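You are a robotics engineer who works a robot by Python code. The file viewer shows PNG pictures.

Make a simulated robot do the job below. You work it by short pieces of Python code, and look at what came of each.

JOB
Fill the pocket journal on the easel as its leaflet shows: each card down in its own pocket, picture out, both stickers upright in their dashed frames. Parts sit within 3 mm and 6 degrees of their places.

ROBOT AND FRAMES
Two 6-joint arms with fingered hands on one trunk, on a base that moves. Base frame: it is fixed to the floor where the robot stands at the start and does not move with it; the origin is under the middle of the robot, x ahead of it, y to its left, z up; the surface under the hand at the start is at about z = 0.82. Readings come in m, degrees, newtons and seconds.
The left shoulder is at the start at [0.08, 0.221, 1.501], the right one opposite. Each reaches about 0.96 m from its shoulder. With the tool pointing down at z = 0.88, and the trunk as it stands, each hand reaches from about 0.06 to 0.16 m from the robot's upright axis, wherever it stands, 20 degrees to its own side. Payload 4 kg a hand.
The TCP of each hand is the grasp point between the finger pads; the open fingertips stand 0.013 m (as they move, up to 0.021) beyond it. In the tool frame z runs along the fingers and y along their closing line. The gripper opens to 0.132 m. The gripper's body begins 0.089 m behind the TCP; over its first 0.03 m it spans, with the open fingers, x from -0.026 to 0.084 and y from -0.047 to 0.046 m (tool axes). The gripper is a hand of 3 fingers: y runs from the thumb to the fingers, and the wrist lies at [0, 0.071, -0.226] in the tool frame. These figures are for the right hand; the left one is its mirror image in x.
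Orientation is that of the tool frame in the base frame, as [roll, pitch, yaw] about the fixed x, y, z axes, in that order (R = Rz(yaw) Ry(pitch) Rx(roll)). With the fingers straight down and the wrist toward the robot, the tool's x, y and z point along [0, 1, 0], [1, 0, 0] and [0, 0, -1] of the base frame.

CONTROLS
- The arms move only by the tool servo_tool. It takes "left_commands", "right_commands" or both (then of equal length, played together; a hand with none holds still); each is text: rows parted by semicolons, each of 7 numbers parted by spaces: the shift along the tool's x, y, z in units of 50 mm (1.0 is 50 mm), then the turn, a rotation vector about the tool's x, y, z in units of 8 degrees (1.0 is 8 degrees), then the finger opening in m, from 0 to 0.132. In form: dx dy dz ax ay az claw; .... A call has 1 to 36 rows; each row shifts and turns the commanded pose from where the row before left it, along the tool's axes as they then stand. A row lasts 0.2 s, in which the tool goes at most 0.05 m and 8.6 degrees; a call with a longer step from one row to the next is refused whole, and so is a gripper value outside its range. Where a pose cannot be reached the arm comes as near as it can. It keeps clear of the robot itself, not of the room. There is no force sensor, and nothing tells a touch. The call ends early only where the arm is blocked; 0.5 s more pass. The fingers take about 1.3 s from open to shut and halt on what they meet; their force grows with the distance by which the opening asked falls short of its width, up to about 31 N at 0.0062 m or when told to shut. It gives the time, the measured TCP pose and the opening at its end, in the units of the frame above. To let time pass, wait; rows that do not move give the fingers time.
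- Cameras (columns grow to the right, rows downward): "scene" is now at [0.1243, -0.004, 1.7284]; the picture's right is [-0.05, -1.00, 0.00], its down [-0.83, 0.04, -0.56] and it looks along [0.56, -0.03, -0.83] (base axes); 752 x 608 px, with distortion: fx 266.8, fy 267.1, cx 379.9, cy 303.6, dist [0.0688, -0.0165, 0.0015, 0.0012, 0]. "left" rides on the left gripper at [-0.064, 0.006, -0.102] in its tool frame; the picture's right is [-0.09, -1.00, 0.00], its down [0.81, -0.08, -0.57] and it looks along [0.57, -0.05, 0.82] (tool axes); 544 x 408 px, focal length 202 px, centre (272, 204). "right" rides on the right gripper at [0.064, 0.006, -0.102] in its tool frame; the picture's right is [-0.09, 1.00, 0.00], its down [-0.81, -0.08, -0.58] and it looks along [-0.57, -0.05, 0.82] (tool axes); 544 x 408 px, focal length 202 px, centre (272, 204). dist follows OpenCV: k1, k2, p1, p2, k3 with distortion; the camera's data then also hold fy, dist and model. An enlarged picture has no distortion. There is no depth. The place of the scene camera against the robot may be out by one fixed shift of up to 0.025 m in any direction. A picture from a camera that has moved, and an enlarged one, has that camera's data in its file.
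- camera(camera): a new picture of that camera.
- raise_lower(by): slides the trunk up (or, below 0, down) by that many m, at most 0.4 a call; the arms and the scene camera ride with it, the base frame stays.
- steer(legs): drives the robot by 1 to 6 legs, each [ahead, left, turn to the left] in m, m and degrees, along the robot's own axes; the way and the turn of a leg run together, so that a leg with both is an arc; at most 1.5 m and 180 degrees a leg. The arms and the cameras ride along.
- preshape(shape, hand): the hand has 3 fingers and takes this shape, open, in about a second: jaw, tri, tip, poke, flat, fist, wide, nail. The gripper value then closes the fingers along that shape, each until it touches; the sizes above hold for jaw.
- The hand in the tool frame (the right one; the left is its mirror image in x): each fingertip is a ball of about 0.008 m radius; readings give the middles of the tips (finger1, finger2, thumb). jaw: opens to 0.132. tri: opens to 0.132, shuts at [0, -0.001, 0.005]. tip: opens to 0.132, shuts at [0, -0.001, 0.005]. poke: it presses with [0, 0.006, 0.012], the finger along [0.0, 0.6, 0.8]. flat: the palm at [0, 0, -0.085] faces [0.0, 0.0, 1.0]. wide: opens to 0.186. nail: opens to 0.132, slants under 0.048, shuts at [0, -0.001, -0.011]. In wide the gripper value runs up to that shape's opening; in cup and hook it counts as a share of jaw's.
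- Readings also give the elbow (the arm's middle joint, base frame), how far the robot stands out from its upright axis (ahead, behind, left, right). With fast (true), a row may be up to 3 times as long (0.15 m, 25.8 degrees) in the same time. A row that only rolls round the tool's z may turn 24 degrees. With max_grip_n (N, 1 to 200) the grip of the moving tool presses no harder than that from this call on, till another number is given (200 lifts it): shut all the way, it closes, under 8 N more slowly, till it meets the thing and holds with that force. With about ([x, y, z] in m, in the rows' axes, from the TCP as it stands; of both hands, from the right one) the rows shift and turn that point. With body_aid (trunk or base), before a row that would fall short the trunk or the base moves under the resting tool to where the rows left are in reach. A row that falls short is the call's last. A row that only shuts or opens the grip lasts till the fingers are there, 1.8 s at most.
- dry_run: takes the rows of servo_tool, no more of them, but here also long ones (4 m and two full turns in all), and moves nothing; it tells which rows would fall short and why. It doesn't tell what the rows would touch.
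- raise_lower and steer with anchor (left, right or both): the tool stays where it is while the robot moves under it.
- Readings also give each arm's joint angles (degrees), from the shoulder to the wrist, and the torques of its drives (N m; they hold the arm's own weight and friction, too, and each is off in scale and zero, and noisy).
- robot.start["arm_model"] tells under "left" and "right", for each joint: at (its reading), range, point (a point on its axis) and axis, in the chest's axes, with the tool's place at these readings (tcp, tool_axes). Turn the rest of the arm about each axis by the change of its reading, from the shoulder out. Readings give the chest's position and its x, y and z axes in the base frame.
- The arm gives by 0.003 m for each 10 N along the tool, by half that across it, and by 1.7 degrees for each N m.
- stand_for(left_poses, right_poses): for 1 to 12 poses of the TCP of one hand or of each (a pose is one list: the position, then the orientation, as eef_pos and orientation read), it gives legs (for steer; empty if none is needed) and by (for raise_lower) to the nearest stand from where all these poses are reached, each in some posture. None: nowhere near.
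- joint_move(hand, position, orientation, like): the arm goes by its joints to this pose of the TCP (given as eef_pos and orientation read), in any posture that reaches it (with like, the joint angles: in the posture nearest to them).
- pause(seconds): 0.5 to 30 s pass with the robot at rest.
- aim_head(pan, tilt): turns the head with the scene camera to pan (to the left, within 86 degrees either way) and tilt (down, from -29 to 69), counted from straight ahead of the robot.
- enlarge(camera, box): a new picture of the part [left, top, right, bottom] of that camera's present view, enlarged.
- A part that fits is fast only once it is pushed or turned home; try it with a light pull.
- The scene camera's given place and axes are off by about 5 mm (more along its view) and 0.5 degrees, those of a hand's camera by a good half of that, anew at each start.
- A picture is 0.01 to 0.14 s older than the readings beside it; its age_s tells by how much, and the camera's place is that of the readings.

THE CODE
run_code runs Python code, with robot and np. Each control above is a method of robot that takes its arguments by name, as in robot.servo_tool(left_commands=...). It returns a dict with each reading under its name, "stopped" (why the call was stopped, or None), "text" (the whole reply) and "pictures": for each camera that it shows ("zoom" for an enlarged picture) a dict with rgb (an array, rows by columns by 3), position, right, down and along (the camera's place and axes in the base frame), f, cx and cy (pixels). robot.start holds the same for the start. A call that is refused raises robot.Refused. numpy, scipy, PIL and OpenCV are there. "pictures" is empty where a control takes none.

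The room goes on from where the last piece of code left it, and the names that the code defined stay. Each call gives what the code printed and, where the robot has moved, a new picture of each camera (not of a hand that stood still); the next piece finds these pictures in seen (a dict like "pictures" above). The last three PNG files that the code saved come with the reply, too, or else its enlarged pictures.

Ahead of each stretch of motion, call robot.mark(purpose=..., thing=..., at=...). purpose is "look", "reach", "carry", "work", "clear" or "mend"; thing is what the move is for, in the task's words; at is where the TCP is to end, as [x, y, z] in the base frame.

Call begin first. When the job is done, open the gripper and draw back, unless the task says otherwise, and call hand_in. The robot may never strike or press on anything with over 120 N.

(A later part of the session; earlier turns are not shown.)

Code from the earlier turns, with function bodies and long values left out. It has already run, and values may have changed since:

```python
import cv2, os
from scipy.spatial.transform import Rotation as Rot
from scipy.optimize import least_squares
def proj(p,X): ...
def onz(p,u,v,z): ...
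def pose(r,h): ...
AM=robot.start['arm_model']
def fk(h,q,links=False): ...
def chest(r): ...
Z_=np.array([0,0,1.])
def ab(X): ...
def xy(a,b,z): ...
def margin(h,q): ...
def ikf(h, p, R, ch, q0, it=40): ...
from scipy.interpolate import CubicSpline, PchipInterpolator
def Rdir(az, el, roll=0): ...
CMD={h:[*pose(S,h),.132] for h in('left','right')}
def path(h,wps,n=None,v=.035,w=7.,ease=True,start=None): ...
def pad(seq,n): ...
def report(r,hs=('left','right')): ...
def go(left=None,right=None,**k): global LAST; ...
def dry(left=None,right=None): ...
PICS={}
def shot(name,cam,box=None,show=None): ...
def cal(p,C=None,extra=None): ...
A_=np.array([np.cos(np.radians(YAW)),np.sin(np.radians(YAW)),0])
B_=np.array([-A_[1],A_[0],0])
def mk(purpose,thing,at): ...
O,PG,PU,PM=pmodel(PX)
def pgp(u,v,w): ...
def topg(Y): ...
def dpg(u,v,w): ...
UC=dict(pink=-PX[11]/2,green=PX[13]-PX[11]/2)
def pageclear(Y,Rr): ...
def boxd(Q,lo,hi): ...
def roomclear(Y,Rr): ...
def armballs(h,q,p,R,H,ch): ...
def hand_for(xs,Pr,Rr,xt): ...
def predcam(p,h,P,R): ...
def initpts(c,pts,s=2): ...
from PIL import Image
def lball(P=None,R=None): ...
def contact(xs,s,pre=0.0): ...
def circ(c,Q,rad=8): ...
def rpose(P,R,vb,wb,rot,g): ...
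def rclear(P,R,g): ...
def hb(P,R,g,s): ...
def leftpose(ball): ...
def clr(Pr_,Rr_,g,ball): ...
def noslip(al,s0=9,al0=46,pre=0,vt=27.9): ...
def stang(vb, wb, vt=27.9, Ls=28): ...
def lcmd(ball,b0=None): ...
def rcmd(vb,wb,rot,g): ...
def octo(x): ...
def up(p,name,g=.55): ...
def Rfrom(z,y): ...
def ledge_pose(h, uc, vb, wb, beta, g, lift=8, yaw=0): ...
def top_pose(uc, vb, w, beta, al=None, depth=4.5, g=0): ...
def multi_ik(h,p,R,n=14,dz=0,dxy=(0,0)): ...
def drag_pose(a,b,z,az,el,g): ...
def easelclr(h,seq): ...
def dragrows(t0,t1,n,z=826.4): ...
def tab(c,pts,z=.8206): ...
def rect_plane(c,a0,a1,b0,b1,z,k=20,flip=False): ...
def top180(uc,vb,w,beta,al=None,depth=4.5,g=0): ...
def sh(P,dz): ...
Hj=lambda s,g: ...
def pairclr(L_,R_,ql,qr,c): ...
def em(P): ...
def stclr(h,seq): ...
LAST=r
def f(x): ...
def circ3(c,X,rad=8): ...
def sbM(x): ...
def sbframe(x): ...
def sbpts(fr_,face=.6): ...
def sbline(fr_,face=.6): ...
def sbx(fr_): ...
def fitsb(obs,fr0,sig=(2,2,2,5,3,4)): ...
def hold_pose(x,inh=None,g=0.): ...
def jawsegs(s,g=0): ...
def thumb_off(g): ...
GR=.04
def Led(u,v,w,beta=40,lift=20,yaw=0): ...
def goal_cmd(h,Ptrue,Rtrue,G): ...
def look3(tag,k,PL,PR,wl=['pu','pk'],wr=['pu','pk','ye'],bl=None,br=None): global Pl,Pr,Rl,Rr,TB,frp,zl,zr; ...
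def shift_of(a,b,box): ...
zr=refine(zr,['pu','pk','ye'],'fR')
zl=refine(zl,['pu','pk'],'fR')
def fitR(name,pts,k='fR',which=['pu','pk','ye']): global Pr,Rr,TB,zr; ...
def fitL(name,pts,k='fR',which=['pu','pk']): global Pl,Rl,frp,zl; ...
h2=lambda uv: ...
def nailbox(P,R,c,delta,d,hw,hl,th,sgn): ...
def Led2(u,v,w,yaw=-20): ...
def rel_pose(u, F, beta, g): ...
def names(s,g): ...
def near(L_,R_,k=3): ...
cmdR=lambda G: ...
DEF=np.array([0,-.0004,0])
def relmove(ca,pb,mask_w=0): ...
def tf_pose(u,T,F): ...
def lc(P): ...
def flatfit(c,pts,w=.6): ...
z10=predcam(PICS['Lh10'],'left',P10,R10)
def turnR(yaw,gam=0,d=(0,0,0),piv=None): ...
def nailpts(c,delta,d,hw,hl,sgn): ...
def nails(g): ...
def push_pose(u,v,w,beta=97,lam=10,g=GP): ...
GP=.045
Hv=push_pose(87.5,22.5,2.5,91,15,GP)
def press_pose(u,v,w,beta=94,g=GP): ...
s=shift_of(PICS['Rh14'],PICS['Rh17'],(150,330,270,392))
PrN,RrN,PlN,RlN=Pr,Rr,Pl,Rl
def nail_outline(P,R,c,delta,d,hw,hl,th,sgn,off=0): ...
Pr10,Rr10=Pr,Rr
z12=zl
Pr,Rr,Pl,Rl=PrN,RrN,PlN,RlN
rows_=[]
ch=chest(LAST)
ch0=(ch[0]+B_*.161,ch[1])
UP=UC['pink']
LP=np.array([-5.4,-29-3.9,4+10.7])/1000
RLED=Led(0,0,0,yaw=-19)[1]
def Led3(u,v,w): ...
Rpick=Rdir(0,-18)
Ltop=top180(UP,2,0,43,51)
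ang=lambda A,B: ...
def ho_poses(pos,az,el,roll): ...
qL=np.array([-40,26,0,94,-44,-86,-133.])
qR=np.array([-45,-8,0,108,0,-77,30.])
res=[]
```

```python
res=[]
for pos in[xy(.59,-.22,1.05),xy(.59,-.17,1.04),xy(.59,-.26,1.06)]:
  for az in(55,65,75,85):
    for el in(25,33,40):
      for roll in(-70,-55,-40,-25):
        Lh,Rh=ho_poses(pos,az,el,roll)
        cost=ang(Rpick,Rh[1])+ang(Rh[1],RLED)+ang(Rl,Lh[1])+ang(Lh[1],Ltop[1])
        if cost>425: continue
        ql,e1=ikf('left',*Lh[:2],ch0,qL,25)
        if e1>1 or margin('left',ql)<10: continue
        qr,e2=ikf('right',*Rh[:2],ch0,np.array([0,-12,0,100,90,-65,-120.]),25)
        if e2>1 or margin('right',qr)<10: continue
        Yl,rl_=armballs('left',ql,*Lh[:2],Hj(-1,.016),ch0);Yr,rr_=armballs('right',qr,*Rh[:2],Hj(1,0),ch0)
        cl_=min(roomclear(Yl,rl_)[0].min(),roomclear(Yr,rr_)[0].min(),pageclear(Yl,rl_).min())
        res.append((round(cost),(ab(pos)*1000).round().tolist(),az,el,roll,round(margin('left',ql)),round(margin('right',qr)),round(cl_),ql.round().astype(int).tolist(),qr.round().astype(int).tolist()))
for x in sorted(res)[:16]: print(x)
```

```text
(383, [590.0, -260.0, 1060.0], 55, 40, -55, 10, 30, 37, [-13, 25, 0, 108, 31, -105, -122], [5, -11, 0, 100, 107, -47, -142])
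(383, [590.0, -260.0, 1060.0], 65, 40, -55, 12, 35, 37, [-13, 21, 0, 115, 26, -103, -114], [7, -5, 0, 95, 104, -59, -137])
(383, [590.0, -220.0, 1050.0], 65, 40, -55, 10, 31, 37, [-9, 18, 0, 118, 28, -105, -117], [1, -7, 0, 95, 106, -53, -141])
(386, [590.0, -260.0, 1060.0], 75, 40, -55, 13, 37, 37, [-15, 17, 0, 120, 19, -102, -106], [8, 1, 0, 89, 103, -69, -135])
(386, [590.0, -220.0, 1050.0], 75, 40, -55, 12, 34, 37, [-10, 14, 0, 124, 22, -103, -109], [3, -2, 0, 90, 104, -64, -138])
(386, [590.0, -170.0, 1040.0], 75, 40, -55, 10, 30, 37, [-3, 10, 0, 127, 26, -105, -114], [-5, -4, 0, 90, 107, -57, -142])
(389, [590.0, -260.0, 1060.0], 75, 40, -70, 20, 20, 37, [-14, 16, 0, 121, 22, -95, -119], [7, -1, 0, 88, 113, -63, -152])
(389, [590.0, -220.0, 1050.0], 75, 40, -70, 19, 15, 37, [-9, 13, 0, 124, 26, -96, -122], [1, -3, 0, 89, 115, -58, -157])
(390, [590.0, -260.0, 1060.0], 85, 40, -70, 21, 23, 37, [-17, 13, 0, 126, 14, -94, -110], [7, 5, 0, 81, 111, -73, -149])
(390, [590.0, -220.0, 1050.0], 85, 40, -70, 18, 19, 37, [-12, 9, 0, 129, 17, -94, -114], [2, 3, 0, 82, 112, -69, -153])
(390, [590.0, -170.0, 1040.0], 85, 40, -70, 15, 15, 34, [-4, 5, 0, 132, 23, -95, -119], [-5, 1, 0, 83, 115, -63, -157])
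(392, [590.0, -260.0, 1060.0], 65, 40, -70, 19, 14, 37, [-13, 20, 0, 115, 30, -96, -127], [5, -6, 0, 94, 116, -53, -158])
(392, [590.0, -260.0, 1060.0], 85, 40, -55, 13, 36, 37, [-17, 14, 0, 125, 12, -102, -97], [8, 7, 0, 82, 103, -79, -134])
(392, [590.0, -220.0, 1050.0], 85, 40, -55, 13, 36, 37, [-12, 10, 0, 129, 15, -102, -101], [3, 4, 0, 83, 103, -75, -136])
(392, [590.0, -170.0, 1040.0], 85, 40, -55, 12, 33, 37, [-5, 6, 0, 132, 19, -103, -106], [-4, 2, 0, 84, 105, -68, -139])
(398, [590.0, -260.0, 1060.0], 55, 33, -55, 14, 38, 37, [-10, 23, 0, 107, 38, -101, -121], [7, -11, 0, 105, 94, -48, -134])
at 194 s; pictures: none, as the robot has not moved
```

```python
import inspect, time
names=[k for k,v in list(globals().items()) if callable(v) and getattr(v,'__module__',None) in (None,'__main__',globals().get('__name__'))]
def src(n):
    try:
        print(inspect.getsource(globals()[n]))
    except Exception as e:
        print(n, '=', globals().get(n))
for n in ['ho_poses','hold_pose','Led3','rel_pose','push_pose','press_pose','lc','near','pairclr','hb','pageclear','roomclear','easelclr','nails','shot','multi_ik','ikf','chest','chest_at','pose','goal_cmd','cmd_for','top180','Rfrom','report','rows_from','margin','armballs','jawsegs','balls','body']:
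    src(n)
print(LAST['text'][:3000])
```

```text
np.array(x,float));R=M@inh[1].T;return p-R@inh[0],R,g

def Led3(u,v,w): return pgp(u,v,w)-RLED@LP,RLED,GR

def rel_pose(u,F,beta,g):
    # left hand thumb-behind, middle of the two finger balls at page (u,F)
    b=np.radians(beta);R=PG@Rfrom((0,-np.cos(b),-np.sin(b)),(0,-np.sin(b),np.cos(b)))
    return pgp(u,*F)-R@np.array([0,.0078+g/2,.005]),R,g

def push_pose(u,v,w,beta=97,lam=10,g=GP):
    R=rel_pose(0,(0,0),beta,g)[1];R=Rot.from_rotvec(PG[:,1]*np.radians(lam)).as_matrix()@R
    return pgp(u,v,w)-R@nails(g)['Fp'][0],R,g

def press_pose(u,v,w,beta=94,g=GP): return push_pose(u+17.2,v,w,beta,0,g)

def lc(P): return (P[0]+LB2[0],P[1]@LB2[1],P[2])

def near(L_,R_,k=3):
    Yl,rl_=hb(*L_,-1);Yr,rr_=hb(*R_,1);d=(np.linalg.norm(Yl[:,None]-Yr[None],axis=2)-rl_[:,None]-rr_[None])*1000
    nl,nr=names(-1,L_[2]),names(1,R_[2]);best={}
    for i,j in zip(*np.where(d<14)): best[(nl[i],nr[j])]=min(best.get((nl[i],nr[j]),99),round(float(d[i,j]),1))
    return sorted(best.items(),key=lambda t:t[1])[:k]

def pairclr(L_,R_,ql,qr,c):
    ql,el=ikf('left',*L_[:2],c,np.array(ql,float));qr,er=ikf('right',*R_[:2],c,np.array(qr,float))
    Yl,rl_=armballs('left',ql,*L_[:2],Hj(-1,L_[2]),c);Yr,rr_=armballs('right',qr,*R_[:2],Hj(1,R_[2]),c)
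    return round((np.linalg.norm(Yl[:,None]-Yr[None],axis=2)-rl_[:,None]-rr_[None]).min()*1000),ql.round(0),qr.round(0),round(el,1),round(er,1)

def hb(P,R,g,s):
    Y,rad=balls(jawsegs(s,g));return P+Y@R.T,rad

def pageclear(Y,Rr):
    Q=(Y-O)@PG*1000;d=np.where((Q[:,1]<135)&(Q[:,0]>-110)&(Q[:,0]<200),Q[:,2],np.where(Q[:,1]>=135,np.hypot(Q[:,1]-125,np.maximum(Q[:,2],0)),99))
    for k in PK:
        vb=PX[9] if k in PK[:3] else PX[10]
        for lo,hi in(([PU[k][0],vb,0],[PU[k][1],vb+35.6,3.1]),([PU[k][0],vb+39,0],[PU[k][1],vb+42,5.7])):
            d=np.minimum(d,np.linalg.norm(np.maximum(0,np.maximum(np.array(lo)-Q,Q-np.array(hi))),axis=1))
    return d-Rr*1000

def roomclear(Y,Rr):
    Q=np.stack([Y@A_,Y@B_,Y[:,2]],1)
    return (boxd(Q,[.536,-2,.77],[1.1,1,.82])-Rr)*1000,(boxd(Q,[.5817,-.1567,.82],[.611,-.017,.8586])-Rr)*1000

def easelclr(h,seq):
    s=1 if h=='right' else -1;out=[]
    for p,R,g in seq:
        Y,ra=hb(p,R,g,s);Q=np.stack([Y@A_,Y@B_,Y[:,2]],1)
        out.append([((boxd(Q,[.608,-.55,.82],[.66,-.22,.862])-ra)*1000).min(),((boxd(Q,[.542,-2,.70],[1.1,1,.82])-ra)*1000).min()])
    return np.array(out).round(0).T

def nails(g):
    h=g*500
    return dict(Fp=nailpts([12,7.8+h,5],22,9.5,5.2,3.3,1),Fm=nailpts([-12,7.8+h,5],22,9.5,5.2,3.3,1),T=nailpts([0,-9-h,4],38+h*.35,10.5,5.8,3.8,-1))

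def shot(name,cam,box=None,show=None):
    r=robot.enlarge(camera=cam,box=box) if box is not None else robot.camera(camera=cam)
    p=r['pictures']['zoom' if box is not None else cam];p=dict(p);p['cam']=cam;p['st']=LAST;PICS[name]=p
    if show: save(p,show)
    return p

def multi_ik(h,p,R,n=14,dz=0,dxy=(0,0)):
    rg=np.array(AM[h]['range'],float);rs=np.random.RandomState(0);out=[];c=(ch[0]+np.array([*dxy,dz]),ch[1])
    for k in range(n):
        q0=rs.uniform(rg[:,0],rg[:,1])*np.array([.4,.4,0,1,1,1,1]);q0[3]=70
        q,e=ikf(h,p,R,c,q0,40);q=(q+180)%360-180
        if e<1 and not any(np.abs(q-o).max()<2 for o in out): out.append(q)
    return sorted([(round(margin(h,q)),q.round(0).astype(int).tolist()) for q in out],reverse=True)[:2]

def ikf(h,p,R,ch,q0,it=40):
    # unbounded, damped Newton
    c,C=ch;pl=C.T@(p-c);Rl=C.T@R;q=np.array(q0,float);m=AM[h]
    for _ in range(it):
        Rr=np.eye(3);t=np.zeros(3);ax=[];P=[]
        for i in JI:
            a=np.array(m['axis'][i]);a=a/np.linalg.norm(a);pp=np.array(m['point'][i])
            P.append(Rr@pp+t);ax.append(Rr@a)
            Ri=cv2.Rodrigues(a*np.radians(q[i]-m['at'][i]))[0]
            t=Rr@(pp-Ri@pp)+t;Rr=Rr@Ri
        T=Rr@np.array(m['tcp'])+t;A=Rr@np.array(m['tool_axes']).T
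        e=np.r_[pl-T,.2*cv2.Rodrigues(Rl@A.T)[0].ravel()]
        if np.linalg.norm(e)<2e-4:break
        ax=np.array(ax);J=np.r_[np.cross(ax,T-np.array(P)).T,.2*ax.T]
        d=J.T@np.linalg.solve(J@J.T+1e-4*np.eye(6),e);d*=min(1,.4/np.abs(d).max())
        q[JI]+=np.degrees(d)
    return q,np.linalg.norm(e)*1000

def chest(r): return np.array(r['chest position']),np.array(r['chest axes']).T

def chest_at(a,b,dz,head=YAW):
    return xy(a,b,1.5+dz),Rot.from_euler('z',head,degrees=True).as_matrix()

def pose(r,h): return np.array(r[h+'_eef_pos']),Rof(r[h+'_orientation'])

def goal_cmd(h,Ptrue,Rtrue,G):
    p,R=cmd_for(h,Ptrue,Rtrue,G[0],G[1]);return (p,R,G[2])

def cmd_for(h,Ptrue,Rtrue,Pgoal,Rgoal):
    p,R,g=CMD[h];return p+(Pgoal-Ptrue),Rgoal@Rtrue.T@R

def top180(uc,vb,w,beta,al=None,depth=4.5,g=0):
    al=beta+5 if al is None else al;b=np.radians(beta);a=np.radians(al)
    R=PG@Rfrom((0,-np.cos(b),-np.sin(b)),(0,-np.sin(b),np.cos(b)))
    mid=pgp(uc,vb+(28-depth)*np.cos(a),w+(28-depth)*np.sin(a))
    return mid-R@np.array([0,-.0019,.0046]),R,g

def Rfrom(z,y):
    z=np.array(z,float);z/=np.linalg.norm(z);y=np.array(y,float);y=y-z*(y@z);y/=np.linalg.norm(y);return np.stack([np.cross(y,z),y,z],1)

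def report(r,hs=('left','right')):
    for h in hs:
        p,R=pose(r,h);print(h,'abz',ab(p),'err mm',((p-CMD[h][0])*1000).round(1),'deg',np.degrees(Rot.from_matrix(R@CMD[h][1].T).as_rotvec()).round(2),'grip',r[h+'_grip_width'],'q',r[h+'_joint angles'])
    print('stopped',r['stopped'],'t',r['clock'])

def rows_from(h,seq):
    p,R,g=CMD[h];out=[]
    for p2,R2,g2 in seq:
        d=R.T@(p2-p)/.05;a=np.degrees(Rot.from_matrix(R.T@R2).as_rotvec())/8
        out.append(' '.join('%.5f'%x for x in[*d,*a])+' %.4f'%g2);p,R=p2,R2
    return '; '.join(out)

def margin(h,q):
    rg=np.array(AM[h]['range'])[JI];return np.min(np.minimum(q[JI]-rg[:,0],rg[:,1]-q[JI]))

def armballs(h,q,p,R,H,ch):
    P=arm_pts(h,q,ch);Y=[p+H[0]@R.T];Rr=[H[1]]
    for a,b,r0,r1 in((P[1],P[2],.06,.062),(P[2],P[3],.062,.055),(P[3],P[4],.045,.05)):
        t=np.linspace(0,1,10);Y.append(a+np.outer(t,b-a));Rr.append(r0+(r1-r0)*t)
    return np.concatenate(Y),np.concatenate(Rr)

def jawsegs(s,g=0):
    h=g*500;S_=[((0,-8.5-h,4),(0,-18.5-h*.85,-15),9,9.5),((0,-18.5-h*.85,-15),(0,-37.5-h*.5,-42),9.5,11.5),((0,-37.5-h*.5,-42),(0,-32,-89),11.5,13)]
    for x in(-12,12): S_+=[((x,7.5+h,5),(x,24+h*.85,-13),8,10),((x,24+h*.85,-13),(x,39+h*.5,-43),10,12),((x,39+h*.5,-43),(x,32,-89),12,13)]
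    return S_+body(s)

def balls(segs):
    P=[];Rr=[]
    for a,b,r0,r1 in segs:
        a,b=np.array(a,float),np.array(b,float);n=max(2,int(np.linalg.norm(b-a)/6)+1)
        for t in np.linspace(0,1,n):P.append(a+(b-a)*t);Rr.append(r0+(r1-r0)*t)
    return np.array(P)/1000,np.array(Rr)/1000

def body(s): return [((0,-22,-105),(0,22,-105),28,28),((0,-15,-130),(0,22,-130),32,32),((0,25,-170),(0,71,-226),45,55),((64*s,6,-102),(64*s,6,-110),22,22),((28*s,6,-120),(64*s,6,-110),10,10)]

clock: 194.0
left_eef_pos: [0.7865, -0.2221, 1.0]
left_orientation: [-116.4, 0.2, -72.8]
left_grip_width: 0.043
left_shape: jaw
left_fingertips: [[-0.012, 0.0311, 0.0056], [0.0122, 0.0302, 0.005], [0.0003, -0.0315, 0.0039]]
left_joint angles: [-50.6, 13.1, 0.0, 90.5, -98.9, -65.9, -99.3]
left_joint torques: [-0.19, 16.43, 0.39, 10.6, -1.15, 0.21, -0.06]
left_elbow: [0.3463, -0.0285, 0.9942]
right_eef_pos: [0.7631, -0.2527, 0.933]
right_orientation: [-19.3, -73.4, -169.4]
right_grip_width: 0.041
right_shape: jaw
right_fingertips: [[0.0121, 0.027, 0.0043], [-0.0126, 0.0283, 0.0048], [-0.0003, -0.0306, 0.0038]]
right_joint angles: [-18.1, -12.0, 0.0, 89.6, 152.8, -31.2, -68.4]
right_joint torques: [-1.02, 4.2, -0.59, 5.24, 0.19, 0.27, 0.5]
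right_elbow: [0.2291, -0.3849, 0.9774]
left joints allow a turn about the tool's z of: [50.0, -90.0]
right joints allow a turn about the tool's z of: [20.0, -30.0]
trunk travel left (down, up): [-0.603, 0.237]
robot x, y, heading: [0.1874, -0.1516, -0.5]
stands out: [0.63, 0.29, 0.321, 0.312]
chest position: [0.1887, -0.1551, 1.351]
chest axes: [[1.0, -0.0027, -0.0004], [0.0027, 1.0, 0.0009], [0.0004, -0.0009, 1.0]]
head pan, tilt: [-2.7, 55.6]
at 194 s; pictures: none, as the robot has not moved
```

```python
p=shot('s_now','scene',None,'a.png')
p=shot('z_now','scene',[300,150,560,360],'b.png')
p=shot('l_now','left',None,'c.png')
```

```text
at 194 s; pictures: a.png, b.png, c.png
```

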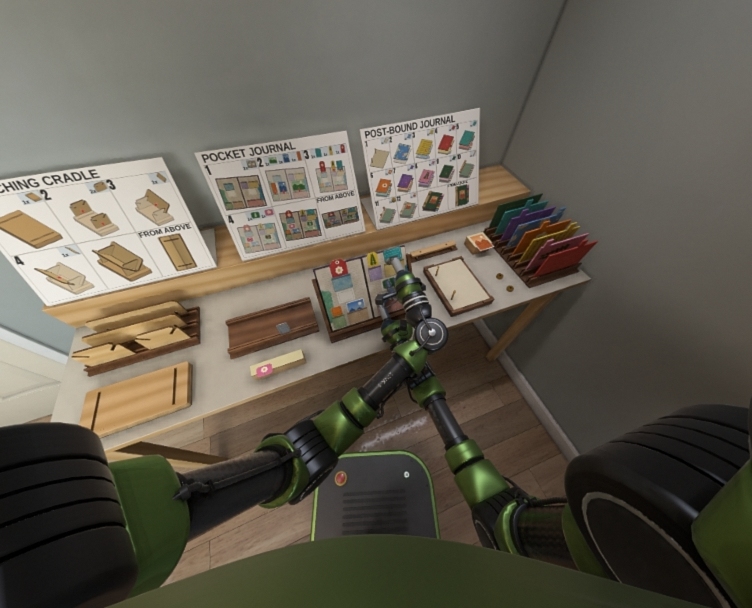

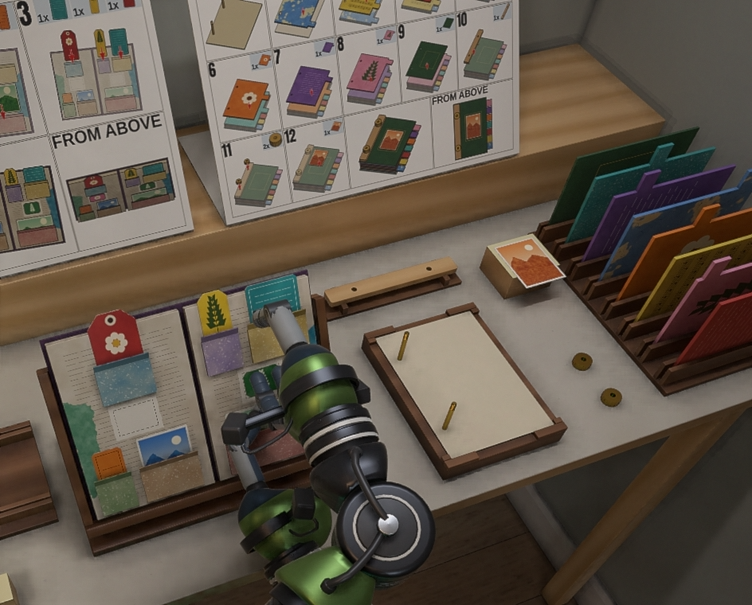

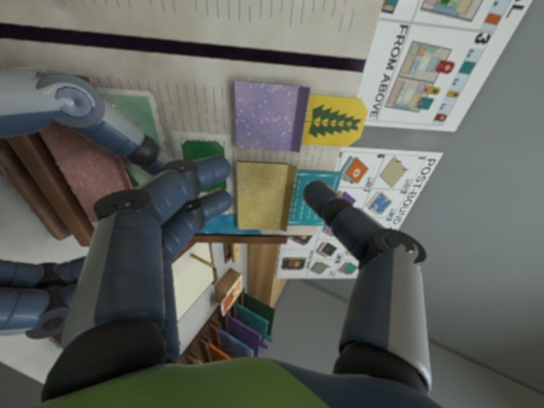

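```python
def names(s,g):
    out=[];segs=jawsegs(s,g);lab=['T0','T1','T2','Fa0','Fa1','Fa2','Fb0','Fb1','Fb2','body0','body1','wrist','cam','camarm']
    for (a,b,r0,r1),l in zip(segs,lab):
        n=max(2,int(np.linalg.norm(np.array(b,float)-np.array(a,float))/6)+1);out+=[l]*n
    return out
ch=chest(LAST);chn=ch
UP=UC['pink']
print(ch0[0],ch[0],(ch0[0]-ch[0])@A_,(ch0[0]-ch[0])@B_)
def chs(db,da=0,dz=0): return (chn[0]+B_*db+A_*da+Z_*dz,chn[1])
def allik(h,p,R,c,n=30):
    rg=np.array(AM[h]['range'],float);rs=np.random.RandomState(0);out=[]
    for k in range(n):
        q0=rs.uniform(rg[:,0],rg[:,1])*np.array([.4,.4,0,1,1,1,1]);q0[3]=70
        q,e=ikf(h,p,R,c,q0,40);q=(q+180)%360-180
        if e<1 and not any(np.abs(q-o).max()<2 for o in out): out.append(q)
    return sorted([(round(margin(h,q)),q.round(0).astype(int).tolist()) for q in out],reverse=True)[:3]
for db in (.135,.161,.20):
    c=chs(db)
    print('db',db)
    for roll in (0,180):
        for el in (-12,-18,-25):
            print(' pick',roll,el,allik('right',xy(.5695,-.0518,.860),Rdir(0,el,roll),c))
    print(' ledge',allik('right',*Led3(UP,-.5,0)[:2],c))
    print(' hold',allik('left',*hold_pose([UP,3,.5,50,0,0])[:2],c))
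    print(' press',allik('left',*press_pose(UP,22,0)[:2],c))
```

```text
[ 0.1388 -0.002   1.351 ] [ 0.1887 -0.1551  1.351 ] -5.286947270411306e-18 0.161
db 0.135
 pick 0 -12 [(41, [-66, -6, 0, 103, -29, -71, 51]), (13, [-66, -6, 0, 103, 151, 71, -129])]
 pick 0 -18 [(37, [-64, -5, 0, 105, -23, -78, 47]), (7, [-64, -5, 0, 105, 157, 78, -133])]
 pick 0 -25 [(30, [-62, -2, 0, 106, -17, -85, 43]), (1, [-62, -2, 0, 106, 163, 85, -137])]
 pick 180 -12 [(37, [-70, -5, 0, 78, 49, 67, 126]), (33, [-70, -5, 0, 78, -131, -67, -54]), (-55, [-70, 57, 0, -53, -130, -115, -3])]
 pick 180 -18 [(37, [-70, -6, 0, 84, 56, 61, 119]), (37, [-70, -6, 0, 84, -124, -61, -61]), (-61, [-70, 61, 0, -59, -129, -111, -2])]
 pick 180 -25 [(37, [-70, -8, 0, 90, 66, 56, 110]), (37, [-70, -8, 0, 90, -114, -56, -70]), (-68, [-70, 66, 0, -66, -129, -105, 0])]
 ledge [(55, [-18, -11, 0, 89, -26, 30, 111]), (10, [-18, -11, 0, 89, 154, -30, -69]), (-67, [-18, 62, 0, -65, 166, -108, -97])]
 hold [(27, [-39, 28, 0, 92, -43, -88, -130]), (27, [-39, 28, 0, 91, 137, 88, 50])]
 press [(49, [-49, 14, 0, 86, 80, 66, 84]), (49, [-49, 14, 0, 86, -100, -66, -96])]
db 0.161
 pick 0 -12 [(41, [-63, -9, 0, 106, -27, -70, 48]), (11, [-63, -9, 0, 105, 153, 70, -132])]
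 pick 0 -18 [(38, [-61, -8, 0, 107, -22, -77, 44]), (6, [-61, -8, 0, 107, 158, 77, -136])]
 pick 0 -25 [(30, [-59, -5, 0, 109, -16, -85, 40]), (0, [-59, -5, 0, 109, 164, 85, -140])]
 pick 180 -12 [(40, [-67, -8, 0, 81, 47, 65, 128]), (31, [-67, -8, 0, 81, -133, -65, -52]), (-58, [-67, 57, 0, -56, -132, -117, -1])]
 pick 180 -18 [(40, [-67, -9, 0, 87, 54, 59, 121]), (38, [-67, -9, 0, 87, -126, -59, -59]), (-64, [-67, 61, 0, -62, -131, -113, 1])]
 pick 180 -25 [(40, [-67, -10, 0, 92, -115, -53, -68]), (40, [-67, -11, 0, 93, 65, 53, 112])]
 ledge [(53, [-13, -11, 0, 89, -34, 33, 119]), (18, [-13, -11, 0, 89, 146, -33, -61]), (-67, [-13, 62, 0, -65, 161, -108, -97])]
 hold [(28, [-41, 31, 0, 86, 136, 87, 52]), (28, [-41, 31, 0, 86, -44, -87, -128])]
 press [(48, [-50, 18, 0, 81, 79, 67, 86]), (48, [-50, 18, 0, 81, -101, -67, -94])]
db 0.2
 pick 0 -12 [(38, [-57, -13, 0, 109, -25, -67, 43]), (9, [-57, -13, 0, 109, 155, 67, -137])]
 pick 0 -18 [(36, [-56, -11, 0, 111, -20, -74, 39]), (3, [-56, -11, 0, 111, 161, 74, -141])]
 pick 0 -25 [(32, [-54, -9, 0, 112, -14, -83, 35]), (-2, [-54, -9, 0, 112, 166, 83, -145])]
 pick 180 -12 [(40, [-61, -12, 0, 84, 43, 62, 132]), (27, [-61, -12, 0, 84, -137, -62, -48]), (-62, [-61, 57, 0, -60, -135, -120, 3])]
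 pick 180 -18 [(45, [-62, -14, 0, 90, 51, 55, 126]), (35, [-62, -14, 0, 90, -129, -55, -54]), (-68, [-62, 60, 0, -66, -135, -116, 4])]
 pick 180 -25 [(46, [-61, -15, 0, 96, 62, 49, 116]), (46, [-61, -15, 0, 96, -118, -49, -64])]
 ledge [(43, [-6, -10, 0, 88, -44, 37, 129]), (28, [-6, -10, 0, 88, 136, -37, -51]), (-66, [-6, 62, 0, -64, 154, -107, -97])]
 hold [(29, [-43, 36, 0, 77, 135, 86, 56]), (29, [-43, 36, 0, 77, -45, -86, -124])]
 press [(46, [-52, 24, 0, 72, 78, 69, 89]), (45, [-52, 24, 0, 72, -102, -70, -91])]
at 194 s; pictures: none, as the robot has not moved
```

```python
def ho2(pos,az,el,roll,dr=4.5,dl=4.2):
    # sticker centre pos; sticker axes from Rdir: up=z, face normal=y
    S=Rdir(az,el,roll);up_=S[:,2];n=S[:,1];a=np.radians(7)
    Rr_=Rfrom(up_*np.cos(a)-n*np.sin(a),-n)   # thumb on the face; sticker leans toward the thumb side
    Rl_=Rfrom(-up_*np.cos(a)+n*np.sin(a),n)
    mid=np.array([0,-.0005,.0045])
    return (pos+up_*(14-dl)/1000-Rl_@mid,Rl_,.016),(pos-up_*(14-dr)/1000-Rr_@mid,Rr_,0.)
c=chs(.161)
qL0=np.array([-50,18,0,81,-101,-67,-94.]);qLh=np.array([-41,31,0,86,-44,-87,-128.]);qRp=np.array([-67,-9,0,87,54,59,121.]);qRl=np.array([-13,-11,0,89,-34,33,119.])
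Wt=np.array([2,2,0,2,1,1,.7])
res=[]
t0=time.time()
for pos in [xy(.58,-.20,1.0),xy(.58,-.26,1.04),xy(.60,-.14,.98)]:
  for az in (30,50,70,90,110):
    for el in (0,20,40,60):
      for roll in (-120,-90,-60,-30,0,30):
        L_,R_=ho2(pos,az,el,roll)
        ql,e1=ikf('left',*L_[:2],c,qLh,25)
        if e1>1 or margin('left',ql)<10: continue
        qr,e2=ikf('right',*R_[:2],c,(qRp+qRl)/2,25)
        if e2>1 or margin('right',qr)<10: continue
        cost=(np.linalg.norm(Wt*(ql-qLh))*1.3+np.linalg.norm(Wt*(qr-qRp))+np.linalg.norm(Wt*(qr-qRl))*.7)
        res.append((round(cost),ab(pos).round(2).tolist(),az,el,roll,round(margin('left',ql)),round(margin('right',qr)),ql.round(0).astype(int).tolist(),qr.round(0).astype(int).tolist()))
res.sort()
for r_ in res[:30]: print(r_)
print(len(res),time.time()-t0)
```

```text
0 2.265976905822754
at 194 s; pictures: none, as the robot has not moved
```

```python
def wr(q): 
    q=(np.array(q,float)+180)%360-180;return q
def both(h,p,R,c,seeds):
    out=[]
    for s in seeds:
        q,e=ikf(h,p,R,c,np.array(s,float),30)
        if e<1:
            q=wr(q)
            if q[3]<0: continue
            q2=q.copy();q2[4]+=180;q2[5]*=-1;q2[6]+=180;q2=wr(q2)
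            return [q,q2]
    return []
res=[];t0=time.time()
for pos in [xy(.58,-.20,1.0),xy(.58,-.26,1.06)]:
  for az in (30,50,70,90,110):
    for el in (-20,0,20,40,60):
      for roll in range(-180,180,30):
        L_,R_=ho2(pos,az,el,roll)
        QL=both('left',*L_[:2],c,[qLh,[-14,16,0,121,21,-98,-112]])
        if not QL: continue
        QR=both('right',*R_[:2],c,[(qRp+qRl)/2,[7,0,0,88,108,-66,37]])
        for ql in QL:
          for qr in QR:
            if margin('left',ql)<8 or margin('right',qr)<8: continue
            cost=(np.linalg.norm(Wt*(ql-qLh))*1.3+np.linalg.norm(Wt*(qr-qRp))+np.linalg.norm(Wt*(qr-qRl))*.7)
            res.append((round(cost),ab(pos).round(2).tolist(),az,el,roll,round(margin('left',ql)),round(margin('right',qr)),ql.round(0).astype(int).tolist(),qr.round(0).astype(int).tolist()))
res.sort()
for r_ in res[:40]: print(r_)
print(len(res),time.time()-t0)
```

```text
(363, [0.58, -0.2, 1.0], 30, 40, -60, 8, 13, [-8, 24, 0, 99, 43, -107, -152], [-11, -5, 0, 75, -42, 100, 159])
(503, [0.58, -0.2, 1.0], 30, 40, -120, 11, 38, [-6, 24, 0, 92, -105, 104, -22], [-7, -10, 0, 86, -66, 77, 115])
(518, [0.58, -0.26, 1.06], 30, 60, -120, 8, 25, [-18, 33, 0, 100, -124, 107, -16], [-4, -1, 0, 77, -53, 90, 105])
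(518, [0.58, -0.2, 1.0], 30, 40, -90, 13, 24, [-7, 23, 0, 97, -121, 102, 4], [-8, -7, 0, 81, -56, 91, 136])
(528, [0.58, -0.26, 1.06], 30, 40, -120, 15, 32, [-12, 31, 0, 91, -106, 100, -15], [4, -10, 0, 97, -70, 83, 129])
(528, [0.58, -0.2, 1.0], 30, 40, -120, 11, 38, [-6, 24, 0, 92, 75, -104, 158], [-7, -10, 0, 86, -66, 77, 115])
(529, [0.58, -0.2, 1.0], 50, 40, -150, 18, 30, [-3, 16, 0, 102, -98, 97, -40], [-1, -4, 0, 82, -79, 85, 100])
(534, [0.58, -0.26, 1.06], 50, 60, -150, 13, 22, [-16, 28, 0, 108, -119, 102, -28], [-1, 3, 0, 74, -61, 93, 93])
(539, [0.58, -0.26, 1.06], 30, 40, -90, 15, 21, [-13, 31, 0, 95, -123, 100, 11], [2, -8, 0, 92, -58, 94, 151])
(539, [0.58, -0.26, 1.06], 50, 40, -180, 11, 39, [-10, 26, 0, 97, -89, 104, -58], [7, -6, 0, 95, -83, 76, 88])
(539, [0.58, -0.2, 1.0], 30, 20, -90, 16, 10, [-3, 23, 0, 83, -105, 99, 4], [-3, -15, 0, 101, -73, 82, 162])
(540, [0.58, -0.2, 1.0], 30, 20, -60, 12, 31, [-4, 24, 0, 85, 60, -103, -151], [-4, -14, 0, 97, 124, -84, 1])
(540, [0.58, -0.2, 1.0], 30, 40, -60, 8, 13, [-8, 24, 0, 99, -137, 107, 28], [-11, -5, 0, 75, -42, 100, 159])
(542, [0.58, -0.26, 1.06], 50, 40, -150, 22, 23, [-9, 23, 0, 102, -100, 93, -32], [8, -3, 0, 91, -80, 92, 112])
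(542, [0.58, -0.2, 1.0], 30, 20, -120, 14, 29, [-3, 24, 0, 78, -89, 101, -23], [-2, -17, 0, 106, -88, 74, 143])
(542, [0.58, -0.2, 1.0], 50, 60, -150, 11, 24, [-10, 18, 0, 111, -117, 104, -36], [-10, 5, 0, 60, -58, 91, 79])
(543, [0.58, -0.26, 1.06], 50, 60, -150, 13, 22, [-16, 28, 0, 108, 61, -102, 152], [-1, 3, 0, 74, -61, 93, 93])
(543, [0.58, -0.26, 1.06], 70, 0, 0, 14, 23, [-5, 10, 0, 105, 59, -101, -67], [12, 6, 0, 96, -56, 92, -74])
(543, [0.58, -0.2, 1.0], 30, 0, -60, 14, 33, [-2, 25, 0, 70, 75, -101, -152], [-1, -18, 0, 114, 105, -75, 28])
(544, [0.58, -0.2, 1.0], 50, 40, -120, 25, 15, [-3, 14, 0, 107, -112, 90, -12], [-2, 0, 0, 76, -73, 100, 124])
(545, [0.58, -0.26, 1.06], 30, 20, -60, 13, 27, [-10, 31, 0, 85, 59, -102, -142], [7, -13, 0, 105, 123, -88, 16])
(545, [0.58, -0.26, 1.06], 30, 60, -90, 9, 10, [-19, 32, 0, 104, -142, 106, 8], [-6, 2, 0, 72, -45, 105, 129])
(547, [0.58, -0.2, 1.0], 50, 0, -30, 15, 27, [1, 14, 0, 88, 63, -100, -115], [4, -8, 0, 102, 118, -88, 59])
(548, [0.58, -0.2, 1.0], 70, 0, 0, 12, 24, [3, 5, 0, 102, 59, -103, -78], [5, 2, 0, 91, -57, 91, -86])
(549, [0.58, -0.26, 1.06], 50, -20, 0, 9, 25, [-6, 21, 0, 75, 78, -106, -87], [12, -3, 0, 122, 97, -76, 116])
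(549, [0.58, -0.2, 1.0], 50, 60, -150, 11, 24, [-10, 18, 0, 111, 63, -104, 144], [-10, 5, 0, 60, -58, 91, 79])
(551, [0.58, -0.26, 1.06], 70, 40, 150, 12, 34, [-9, 19, 0, 109, -93, 103, -76], [8, 2, 0, 86, -79, 81, 64])
(551, [0.58, -0.2, 1.0], 50, 20, -30, 9, 17, [-2, 16, 0, 100, 45, -106, -112], [0, -5, 0, 85, -44, 98, -139])
(551, [0.58, -0.2, 1.0], 50, 20, -30, 9, 17, [-2, 16, 0, 100, 45, -106, -112], [0, -5, 0, 85, 136, -98, 41])
(552, [0.58, -0.26, 1.06], 30, -20, -30, 9, 16, [-9, 32, 0, 57, 80, -106, -122], [8, -12, 0, 131, 89, -70, 89])
(552, [0.58, -0.26, 1.06], 70, 60, -180, 14, 20, [-16, 23, 0, 114, -119, 101, -41], [1, 8, 0, 68, -63, 95, 77])
(552, [0.58, -0.2, 1.0], 50, -20, -30, 19, 30, [1, 14, 0, 74, 81, -96, -121], [4, -7, 0, 116, 98, -85, 80])
(553, [0.58, -0.2, 1.0], 30, 40, -60, 8, 15, [-8, 24, 0, 99, 43, -107, -152], [-11, -5, 0, 75, 138, -100, -21])
(553, [0.58, -0.2, 1.0], 70, 40, -180, 21, 25, [-2, 8, 0, 112, -96, 94, -60], [0, 4, 0, 74, -83, 90, 78])
(554, [0.58, -0.26, 1.06], 90, 0, 30, 18, 21, [-7, 0, 0, 116, 62, -97, -29], [10, 16, 0, 84, -61, 94, -42])
(555, [0.58, -0.26, 1.06], 50, 0, -30, 17, 24, [-6, 19, 0, 91, 63, -98, -105], [13, -4, 0, 108, 119, -91, 72])
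(555, [0.58, -0.26, 1.06], 50, 40, -120, 27, 10, [-10, 22, 0, 106, -116, 88, -3], [7, 0, 0, 86, -71, 105, 136])
(555, [0.58, -0.26, 1.06], 70, 40, -180, 26, 18, [-9, 16, 0, 113, -100, 89, -51], [8, 6, 0, 83, -83, 97, 89])
(555, [0.58, -0.2, 1.0], 50, 20, -120, 30, 15, [1, 12, 0, 96, -93, 85, -17], [4, -5, 0, 95, -88, 100, 145])
(556, [0.58, -0.2, 1.0], 50, 20, -150, 21, 27, [1, 14, 0, 90, -80, 94, -46], [4, -8, 0, 100, -99, 88, 121])
400 8.47685432434082
at 194 s; pictures: none, as the robot has not moved
```

```python
sc_=cal(PICS['s_now'])
for uv in [(225,303),(300,283),(420,247),(100,335)]: print(uv,ab(onz(sc_,*uv,.82)).round(3))
def ev(x,c,verbose=False):
    pos=xy(*x[:3]);L_,R_=ho2(pos,*x[3:])
    ql,e1=ikf('left',*L_[:2],c,np.array([-8,24,0,99,43,-107,-152.]),30);qr,e2=ikf('right',*R_[:2],c,np.array([-11,-5,0,75,-42,100,159.]),30)
    Yl,rl_=armballs('left',ql,*L_[:2],Hj(-1,.03),c);Yr,rr_=armballs('right',qr,*R_[:2],Hj(1,.016),c)
    pc=min(pageclear(Yl,rl_).min(),pageclear(Yr,rr_).min());tb=min(roomclear(Yr,rr_)[0].min(),roomclear(Yl,rl_)[0].min())
    amax=(Yl@A_+rl_).max()
    m=min(margin('left',ql),margin('right',qr))
    cost=(np.linalg.norm(Wt*(ql-qLh))*1.3+np.linalg.norm(Wt*(qr-qRp))+np.linalg.norm(Wt*(qr-qRl))*.7)
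    if verbose: print(np.round(x,3),'m',round(m,1),'cost',round(cost),'page',round(pc),'table',round(tb),'amax',round(amax,3),ql.round(0),qr.round(0),round(e1,1),round(e2,1))
    return cost+30*max(0,15-m)+10*max(0,35-pc)+10*max(0,40-tb)+50*(e1+e2>1)*(e1+e2)+5000*max(0,.575-x[0])
from scipy.optimize import minimize
c=chs(.161)
for x0 in ([.58,-.2,1.0,30,40,-60],[.58,-.15,.95,40,40,-70],[.58,-.2,.95,25,30,-60]):
    s=np.array([.03,.03,.03,10,10,10]);x0=np.array(x0,float)
    so=minimize(lambda y:ev(x0+y*s,c),np.zeros(6),method='Nelder-Mead',options=dict(maxfev=350,initial_simplex=np.r_[np.zeros((1,6)),np.eye(6)]))
    ev(x0+so.x*s,c,True)
```

```text
(225, 303) [0.886 0.05  0.82 ]
(300, 283) [ 0.886 -0.198  0.82 ]
(420, 247) [ 0.903 -0.682  0.82 ]
(100, 335) [0.891 0.392 0.82 ]
[  0.582  -0.239   1.042  35.27   40.811 -78.753] m 14.0 cost 386 page 37 table 40 amax 0.761 [ -11.   26.    0.  101.   49. -101. -158.] [ -1.  -4.   0.  84. -52. 101. 158.] 0.0 0.1
[  0.561  -0.155   0.982  41.237  35.033 -72.863] m 14.6 cost 401 page 35 table 40 amax 0.736 [  -0.   12.    0.  108.   52. -100. -157.] [-12.  -6.   0.  78. -53. 100. 157.] 0.0 0.0
[  0.575  -0.279   1.013  23.779  41.163 -66.848] m 13.6 cost 371 page 37 table 52 amax 0.774 [ -17.   32.    0.   87.   44. -101. -158.] [  2.  -6.   0.  79. -46. 101. 158.] 0.2 0.1
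at 194 s; pictures: none, as the robot has not moved
```

```python
def sim2(c,left,right,ql,qr,every=3,quiet=False):
    n=max(len(left),len(right));left=pad(left,n);right=pad(right,n);rows=[];ql=np.array(ql,float);qr=np.array(qr,float)
    for i in range(n):
        ql,el=ikf('left',*left[i][:2],c,ql);qr,er=ikf('right',*right[i][:2],c,qr)
        Yl,rl_=armballs('left',ql,*left[i][:2],Hj(-1,left[i][2]),c);Yr,rr_=armballs('right',qr,*right[i][:2],Hj(1,right[i][2]),c)
        d=(np.linalg.norm(Yl[:,None]-Yr[None],axis=2)-rl_[:,None]-rr_[None]).min()*1000
        def pc(Y,r_):
            Q=(Y-O)@PG*1000;m=(Q[:,0]>-110-r_*1000)&(Q[:,0]<200+r_*1000)&(Q[:,1]>-110-r_*1000)
            return pageclear(Y[m],r_[m]).min() if m.any() else 99
        def ec(Y,r_): return ((boxd(np.stack([Y@A_,Y@B_,Y[:,2]],1),[.608,-.55,.82],[.66,-.22,.862])-r_)*1000).min()
        dt,db=roomclear(Yr,rr_)
        rows.append([i,d,pc(Yl,rl_),pc(Yr,rr_),dt.min(),db.min(),ec(Yr,rr_),margin('left',ql),margin('right',qr),max(el,er),*qr[4:],*ql[4:]])
    rows=np.array(rows)
    if not quiet: print('row arm Lpage Rpage Rtab Rblk Reas Lmar Rmar ikerr qr567 ql567');print(rows[sorted(set(list(range(0,n,every))+[n-1]))].round(0).astype(int))
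    print('min',rows.min(0)[1:9].round(1),'ql',ql.round(0),'qr',qr.round(0));return ql,qr
np.set_printoptions(linewidth=200,suppress=True)
BP=-.0518
pl_,Rl_c,_=CMD['left'];pr_,Rr_c,_=CMD['right']
Lret=path('left',[(pl_+dpg(0,2,12),Rl_c,GP),(pl_+dpg(0,45,85),Rl_c,.03)],v=.03)
Rret=path('right',[(pr_+dpg(0,-1,12),Rr_c,GR),(pr_+dpg(0,-25,70)+Z_*-.0,Rr_c,.016)],n=len(Lret))
print(len(Lret));qL1,qR1=sim2(chn,Lret,Rret,LAST['left_joint angles'],LAST['right_joint angles'],1)
dry(Lret,Rret)
```

```text
6
row arm Lpage Rpage Rtab Rblk Reas Lmar Rmar ikerr qr567 ql567
[[   0   19   19    5   36  224   34   49   10    0  154  -30  -69  -99  -66  -99]
 [   1   27   35   18   47  227   44   48   11    0  153  -30  -69  -98  -67 -102]
 [   2   43   39   36   60  232   53   47   11    0  153  -30  -69  -97  -68 -106]
 [   3   63   39   51   69  238   62   46   11    0  153  -30  -69  -96  -69 -110]
 [   4   71   39   64   77  244   67   45   10    0  154  -31  -69  -96  -69 -113]
 [   5   74   39   68   78  246   69   45   10    0  154  -31  -69  -95  -70 -114]]
min [ 18.5  19.3   4.6  36.  224.   34.4  44.7  10.1] ql [ -56.   14.    0.  102.  -95.  -70. -114.] qr [-18. -22.   0. 100. 154. -31. -69.]
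every row is in reach
left fingertips at the last pose, as now bent (base frame): [[0.725, -0.229, 1.052], [0.733, -0.251, 1.053], [0.754, -0.233, 1.108]]
right fingertips at the last pose, as now bent (base frame): [[0.692, -0.304, 0.954], [0.699, -0.304, 0.931], [0.703, -0.247, 0.947]]
at 194 s; pictures: scene
```

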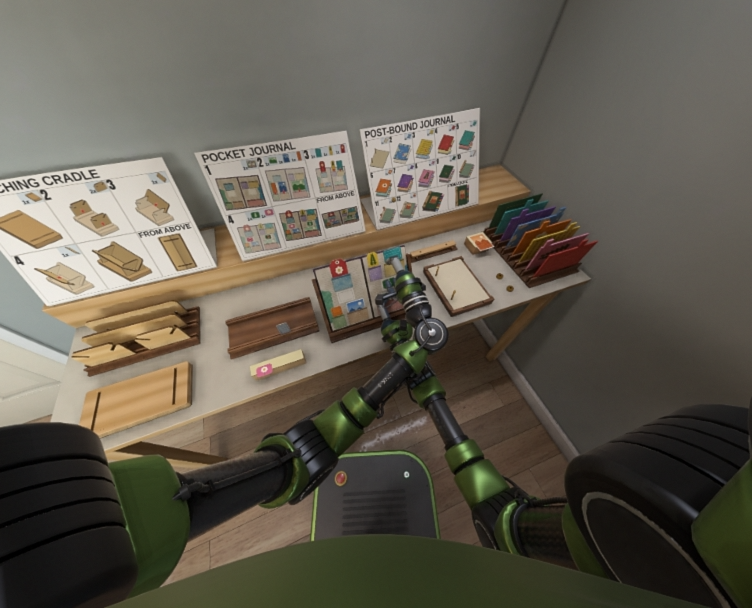

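```python
def jpath2(h,qs,n,P0,P1,c,ts=None):
    qs=np.array(qs,float);f=PchipInterpolator(ts or np.linspace(0,1,len(qs)),qs);c0,C=c
    k=np.arange(n)+.5;sp=np.minimum(1,np.minimum(k,n-k)/2.5);s=np.cumsum(sp)/sp.sum()
    T0,A0=fk(h,qs[0]);T1,A1=fk(h,qs[-1]);d0=P0[0]-(c0+C@T0);d1=P1[0]-(c0+C@T1)
    r0=Rot.from_matrix(P0[1]@(C@A0).T).as_rotvec();r1=Rot.from_matrix(P1[1]@(C@A1).T).as_rotvec();seq=[]
    for x in s:
        Tt,A=fk(h,f(min(x,1)));seq.append((c0+C@Tt+d0+(d1-d0)*x,Rot.from_rotvec(r0+(r1-r0)*x).as_matrix()@C@A,P0[2]+(P1[2]-P0[2])*x))
    Q=[P0]+seq
    print(h,'max step mm',round(max(np.linalg.norm(Q[i+1][0]-Q[i][0]) for i in range(n))*1000,1),'deg',round(max(np.degrees(Rot.from_matrix(Q[i][1].T@Q[i+1][1]).magnitude()) for i in range(n)),1))
    return seq
c=chs(.161);HOx=[.582,-.239,1.042,35,41,-78]
HL_,HR_=ho2(xy(*HOx[:3]),*HOx[3:])
RP=Rdir(0,-25,180);PICK=(xy(.5714,BP,.86105),RP,.016);PRE=(xy(.549,BP,.863),RP,.016)
L0=(Lret[-1][0]+B_*.161,Lret[-1][1],.03);R0=(Rret[-1][0]+B_*.161,Rret[-1][1],.016)
Lw=(HL_[0]-HL_[1][:,2]*.04,HL_[1],.03)
qLw,_=ikf('left',*Lw[:2],c,np.array([-11,26,0,101,49,-101,-158.]));qRpre,_=ikf('right',*PRE[:2],c,np.array([-67,-10,0,93,65,53,112.]))
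print(qLw.round(0),qRpre.round(0))
n=26
Ls=jpath2('left',[qL1,qLw],n,L0,Lw,c);Rs=jpath2('right',[qR1,qRpre],n,R0,PRE,c)
sim2(c,Ls,Rs,qL1,qR1,2)
print(np.array([np.r_[ab(a[0]),ab(b[0])] for a,b in zip(Ls,Rs)])[::2].round(3))
```

```text
[  -8.   31.    0.   98.   50. -104. -158.] [-70. -13.   0.  95.  66.  56. 110.]
left max step mm 20.9 deg 5.8
right max step mm 27.2 deg 7.1
row arm Lpage Rpage Rtab Rblk Reas Lmar Rmar ikerr qr567 ql567
[[   0   75   51   64   76  109   65   45   11    0  153  -30  -68  -94  -70 -115]
 [   2   84   51   40   54   80   29   43   17    0  147  -24  -56  -84  -72 -118]
 [   4   90   30   18   23   42    0   40   24    0  140  -17  -41  -72  -75 -121]
 [   6   87   11   77   -9   17   -7   37   31    0  133   -9  -26  -60  -78 -125]
 [   8   85   -2   77  -12    4   11   34   36    0  128   -2  -13  -47  -81 -129]
 [  10   87   -7  537  -11    1   30   31   46    0  118    5    5  -35  -84 -132]
 [  12   90   -4  532  -12    6   47   28   49    0  110   12   20  -23  -87 -136]
 [  14   91   -1  528  -12    9   61   25   49    0  103   20   36  -10  -90 -140]
 [  16   90    5  523  -11    9   71   22   50    0   95   27   51    2  -93 -143]
 [  18   86   17  519  -10    9   83   19   50    0   88   34   66   15  -96 -147]
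 [  20   82   32  515   -9    3  101   16   46    0   80   42   81   27  -99 -151]
 [  22   71   49  510   -9    6  128   14   41    0   73   49   97   39 -101 -154]
 [  24   62   65  507   10   16  156   11   38    0   67   55  109   49 -104 -157]
 [  25   61   68  507   14   19  160   11   37    0   66   56  110   50 -104 -158]]
min [ 61.5  -7.    8.6 -11.7   0.7  -8.2  10.9  10.7] ql [  -8.   31.    0.   98.   50. -104. -158.] qr [-70. -13.   0.  95.  66.  56. 110.]
[[ 0.63  -0.294  1.078  0.578 -0.314  0.94 ]
 [ 0.647 -0.287  1.048  0.591 -0.287  0.908]
 [ 0.66  -0.281  1.015  0.597 -0.258  0.869]
 [ 0.666 -0.278  0.988  0.596 -0.235  0.835]
 [ 0.666 -0.276  0.968  0.59  -0.218  0.808]
 [ 0.661 -0.277  0.956  0.581 -0.204  0.789]
 [ 0.654 -0.278  0.953  0.573 -0.191  0.778]
 [ 0.646 -0.278  0.959  0.566 -0.177  0.775]
 [ 0.639 -0.275  0.973  0.561 -0.16   0.779]
 [ 0.631 -0.268  0.993  0.558 -0.139  0.789]
 [ 0.626 -0.257  1.019  0.557 -0.113  0.807]
 [ 0.621 -0.24   1.049  0.554 -0.083  0.833]
 [ 0.619 -0.222  1.074  0.55  -0.055  0.859]]
at 194 s; pictures: none, as the robot has not moved
```

```python
def wpath(h,q0,q1,P0,P1,c,n,via=[],wvia=None):
    # wrist joints interpolated, TCP along a smooth curve through via points
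    c0,C=c;q0=np.array(q0,float);q1=np.array(q1,float)
    pts=np.array([P0[0]]+[v for t,v in via]+[P1[0]]);ts=[0]+[t for t,v in via]+[1]
    from scipy.interpolate import CubicSpline
    fp=CubicSpline(ts,pts,bc_type='natural') if len(ts)>2 else (lambda s:pts[0]+(pts[1]-pts[0])*s)
    fw=PchipInterpolator([0]+[t for t,v in wvia]+[1],[q0[4:]]+[v for t,v in wvia]+[q1[4:]]) if wvia else (lambda s:q0[4:]+(q1[4:]-q0[4:])*s)
    k=np.arange(n)+.5;sp=np.minimum(1,np.minimum(k,n-k)/2.5);S=np.minimum(1,np.cumsum(sp)/sp.sum())
    T0,A0=fk(h,q0);T1,A1=fk(h,q1)
    r0=Rot.from_matrix(P0[1]@(C@A0).T).as_rotvec();r1=Rot.from_matrix(P1[1]@(C@A1).T).as_rotvec();seq=[];q=q0.copy();Qs=[]
    for s in S:
        q[4:]=fw(s);tgt=fp(s)
        def f(x):
            qq=q.copy();qq[[0,1,3]]=x;return (c0+C@fk(h,qq)[0]-tgt)*1000
        q[[0,1,3]]=least_squares(f,q[[0,1,3]]).x;Qs.append(q.copy())
        seq.append((np.array(tgt),Rot.from_rotvec(r0+(r1-r0)*s).as_matrix()@C@fk(h,q)[1],P0[2]+(P1[2]-P0[2])*s))
    seq[-1]=tuple(P1);Q=[P0]+seq
    print(h,'max step mm',round(max(np.linalg.norm(Q[i+1][0]-Q[i][0]) for i in range(n))*1000,1),'deg',round(max(np.degrees(Rot.from_matrix(Q[i][1].T@Q[i+1][1]).magnitude()) for i in range(n)),1))
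    return seq,np.array(Qs)
n=26
Ls,QL=wpath('left',qL1,qLw,L0,Lw,c,n,[(.4,xy(.615,-.27,1.11))])
Rs,QR=wpath('right',qR1,qRpre,R0,PRE,c,n,[(.4,xy(.555,-.22,.915)),(.75,xy(.535,-.10,.885))])
sim2(c,Ls,Rs,qL1,qR1,2);print(np.c_[QL,QR][::2].round(0))
```

```text
left max step mm 5.5 deg 6.9
right max step mm 16.3 deg 5.0
row arm Lpage Rpage Rtab Rblk Reas Lmar Rmar ikerr qr567 ql567
[[   0   75   51   68   80  112   69   44   11    0  153  -30  -68  -94  -70 -115]
 [   2   89   51   68   85  113   65   38   17    0  147  -24  -56  -84  -72 -118]
 [   4   95   50   67   84  105   61   31   24    0  140  -17  -41  -72  -75 -121]
 [   6   85   44   51   79   97   58   25   31    0  133   -9  -26  -60  -78 -125]
 [   8   74   50   44   73   88   58   21   30    0  128   -2  -13  -47  -81 -129]
 [  10   64   86   44   67   69   60   18   29    0  118    5    4  -35  -84 -132]
 [  12   56   87   44   60   52   69   17   29    0  110   12   20  -23  -87 -136]
 [  14   43   87  555   52   44   81   17   30    0  103   20   36  -10  -90 -140]
 [  16   33   87  544   45   45  101   19   32    0   95   27   51    2  -93 -143]
 [  18   28   88  532   38   41  121   19   35    0   88   34   66   15  -96 -147]
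 [  20   30   90  523   31   35  137   16   40    0   80   42   81   27  -99 -151]
 [  22   42   80  514   22   27  149   14   38    0   73   49   97   39 -101 -154]
 [  24   59   69  508   15   20  159   11   37    0   67   55  109   49 -104 -157]
 [  25   62   68  507   14   19  160   11   37    0   66   56  110   50 -104 -158]]
min [28.3 44.  44.  13.7 19.3 57.9 10.9 10.7] ql [  -8.   31.    0.   98.   50. -104. -158.] qr [-70. -13.   0.  95.  66.  56. 110.]
[[ -56.   14.    0.  103.  -94.  -70. -115.  -18.  -23.    0.  100.  153.  -30.  -68.]
 [ -55.   15.    0.  109.  -84.  -72. -118.  -20.  -25.    0.  105.  147.  -24.  -56.]
 [ -52.   15.    0.  116.  -72.  -75. -121.  -24.  -27.    0.  110.  140.  -17.  -40.]
 [ -49.   16.    0.  122.  -60.  -78. -125.  -28.  -28.    0.  114.  132.  -10.  -25.]
 [ -45.   16.    0.  126.  -47.  -81. -129.  -33.  -28.    0.  117.  125.   -2.  -10.]
 [ -40.   17.    0.  129.  -35.  -84. -132.  -39.  -27.    0.  118.  117.    5.    5.]
 [ -34.   18.    0.  130.  -23.  -87. -136.  -46.  -26.    0.  118.  110.   12.   20.]
 [ -29.   19.    0.  130.  -10.  -90. -140.  -53.  -25.    0.  117.  103.   20.   36.]
 [ -24.   20.    0.  128.    2.  -93. -143.  -59.  -23.    0.  115.   95.   27.   51.]
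 [ -19.   22.    0.  124.   15.  -96. -147.  -63.  -20.    0.  112.   88.   34.   66.]
 [ -14.   25.    0.  118.   27.  -99. -151.  -66.  -18.    0.  107.   80.   42.   81.]
 [ -11.   28.    0.  109.   39. -101. -154.  -69.  -15.    0.  101.   73.   49.   97.]
 [  -8.   31.    0.   99.   49. -104. -157.  -70.  -13.    0.   96.   67.   55.  109.]]
at 194 s; pictures: none, as the robot has not moved
```

```python
mk('clear','green sticker',Rret[-1][0])
r=go(Lret,Rret)
p0={h:pose(LAST,h) for h in('left','right')};c_before=chest(LAST)
mk('reach','pink sticker',PRE[0])
r=robot.steer(legs=[[-0.0499,0.1531,0]]);LAST=r
ch=chest(LAST);print(r['stopped'],r['robot x, y, heading'],ch,(ch[0]-c_before[0])@B_,(ch[0]-c_before[0])@A_)
for h in('left','right'):
    p,R=pose(r,h);dR=R@p0[h][1].T;print(h,((p-p0[h][0])*1000).round(1),np.degrees(Rot.from_matrix(dR).as_rotvec()).round(2),r[h+'_joint angles'])
    CMD[h]=[CMD[h][0]+p-p0[h][0],dR@CMD[h][1],CMD[h][2]]
report(r)
```

```text
left abz [ 0.6266 -0.4556  1.0816] err mm [-1.3  0.4  0.1] deg [-0.34  0.19 -0.29] grip 0.0295 q [-56.8, 13.8, 0.0, 103.7, -95.3, -70.0, -114.8]
right abz [ 0.5766 -0.4776  0.9438] err mm [ 0.1  1.1 -0.6] deg [-0.36  0.19  0.34] grip 0.0152 q [-18.1, -23.1, 0.0, 100.4, 152.8, -30.9, -68.6]
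stopped None t 196.5
None [0.1387, 0.0005, -0.6] (array([ 0.1407, -0.0006,  1.3499]), array([[ 1.    ,  0.0065,  0.0013],
       [-0.0065,  1.    , -0.0013],
       [-0.0013,  0.0013,  1.    ]])) 0.16100215693770129 0.0010370445543970484
left [-49.9 151.6   0.3] [ 0.1   0.03 -0.3 ] [-56.8, 13.8, 0.0, 103.7, -95.2, -70.0, -114.9]
right [-48.5 151.    0. ] [ 0.08  0.01 -0.19] [-17.9, -23.2, 0.0, 100.5, 152.6, -31.0, -68.3]
left abz [ 0.6261 -0.296   1.0819] err mm [-1.3  0.4  0.1] deg [-0.34  0.19 -0.29] grip 0.0295 q [-56.8, 13.8, 0.0, 103.7, -95.2, -70.0, -114.9]
right abz [ 0.5773 -0.319   0.9438] err mm [ 0.1  1.1 -0.6] deg [-0.36  0.19  0.34] grip 0.0152 q [-17.9, -23.2, 0.0, 100.5, 152.6, -31.0, -68.3]
stopped None t 198.7
at 199 s; pictures: scene, right, left
```

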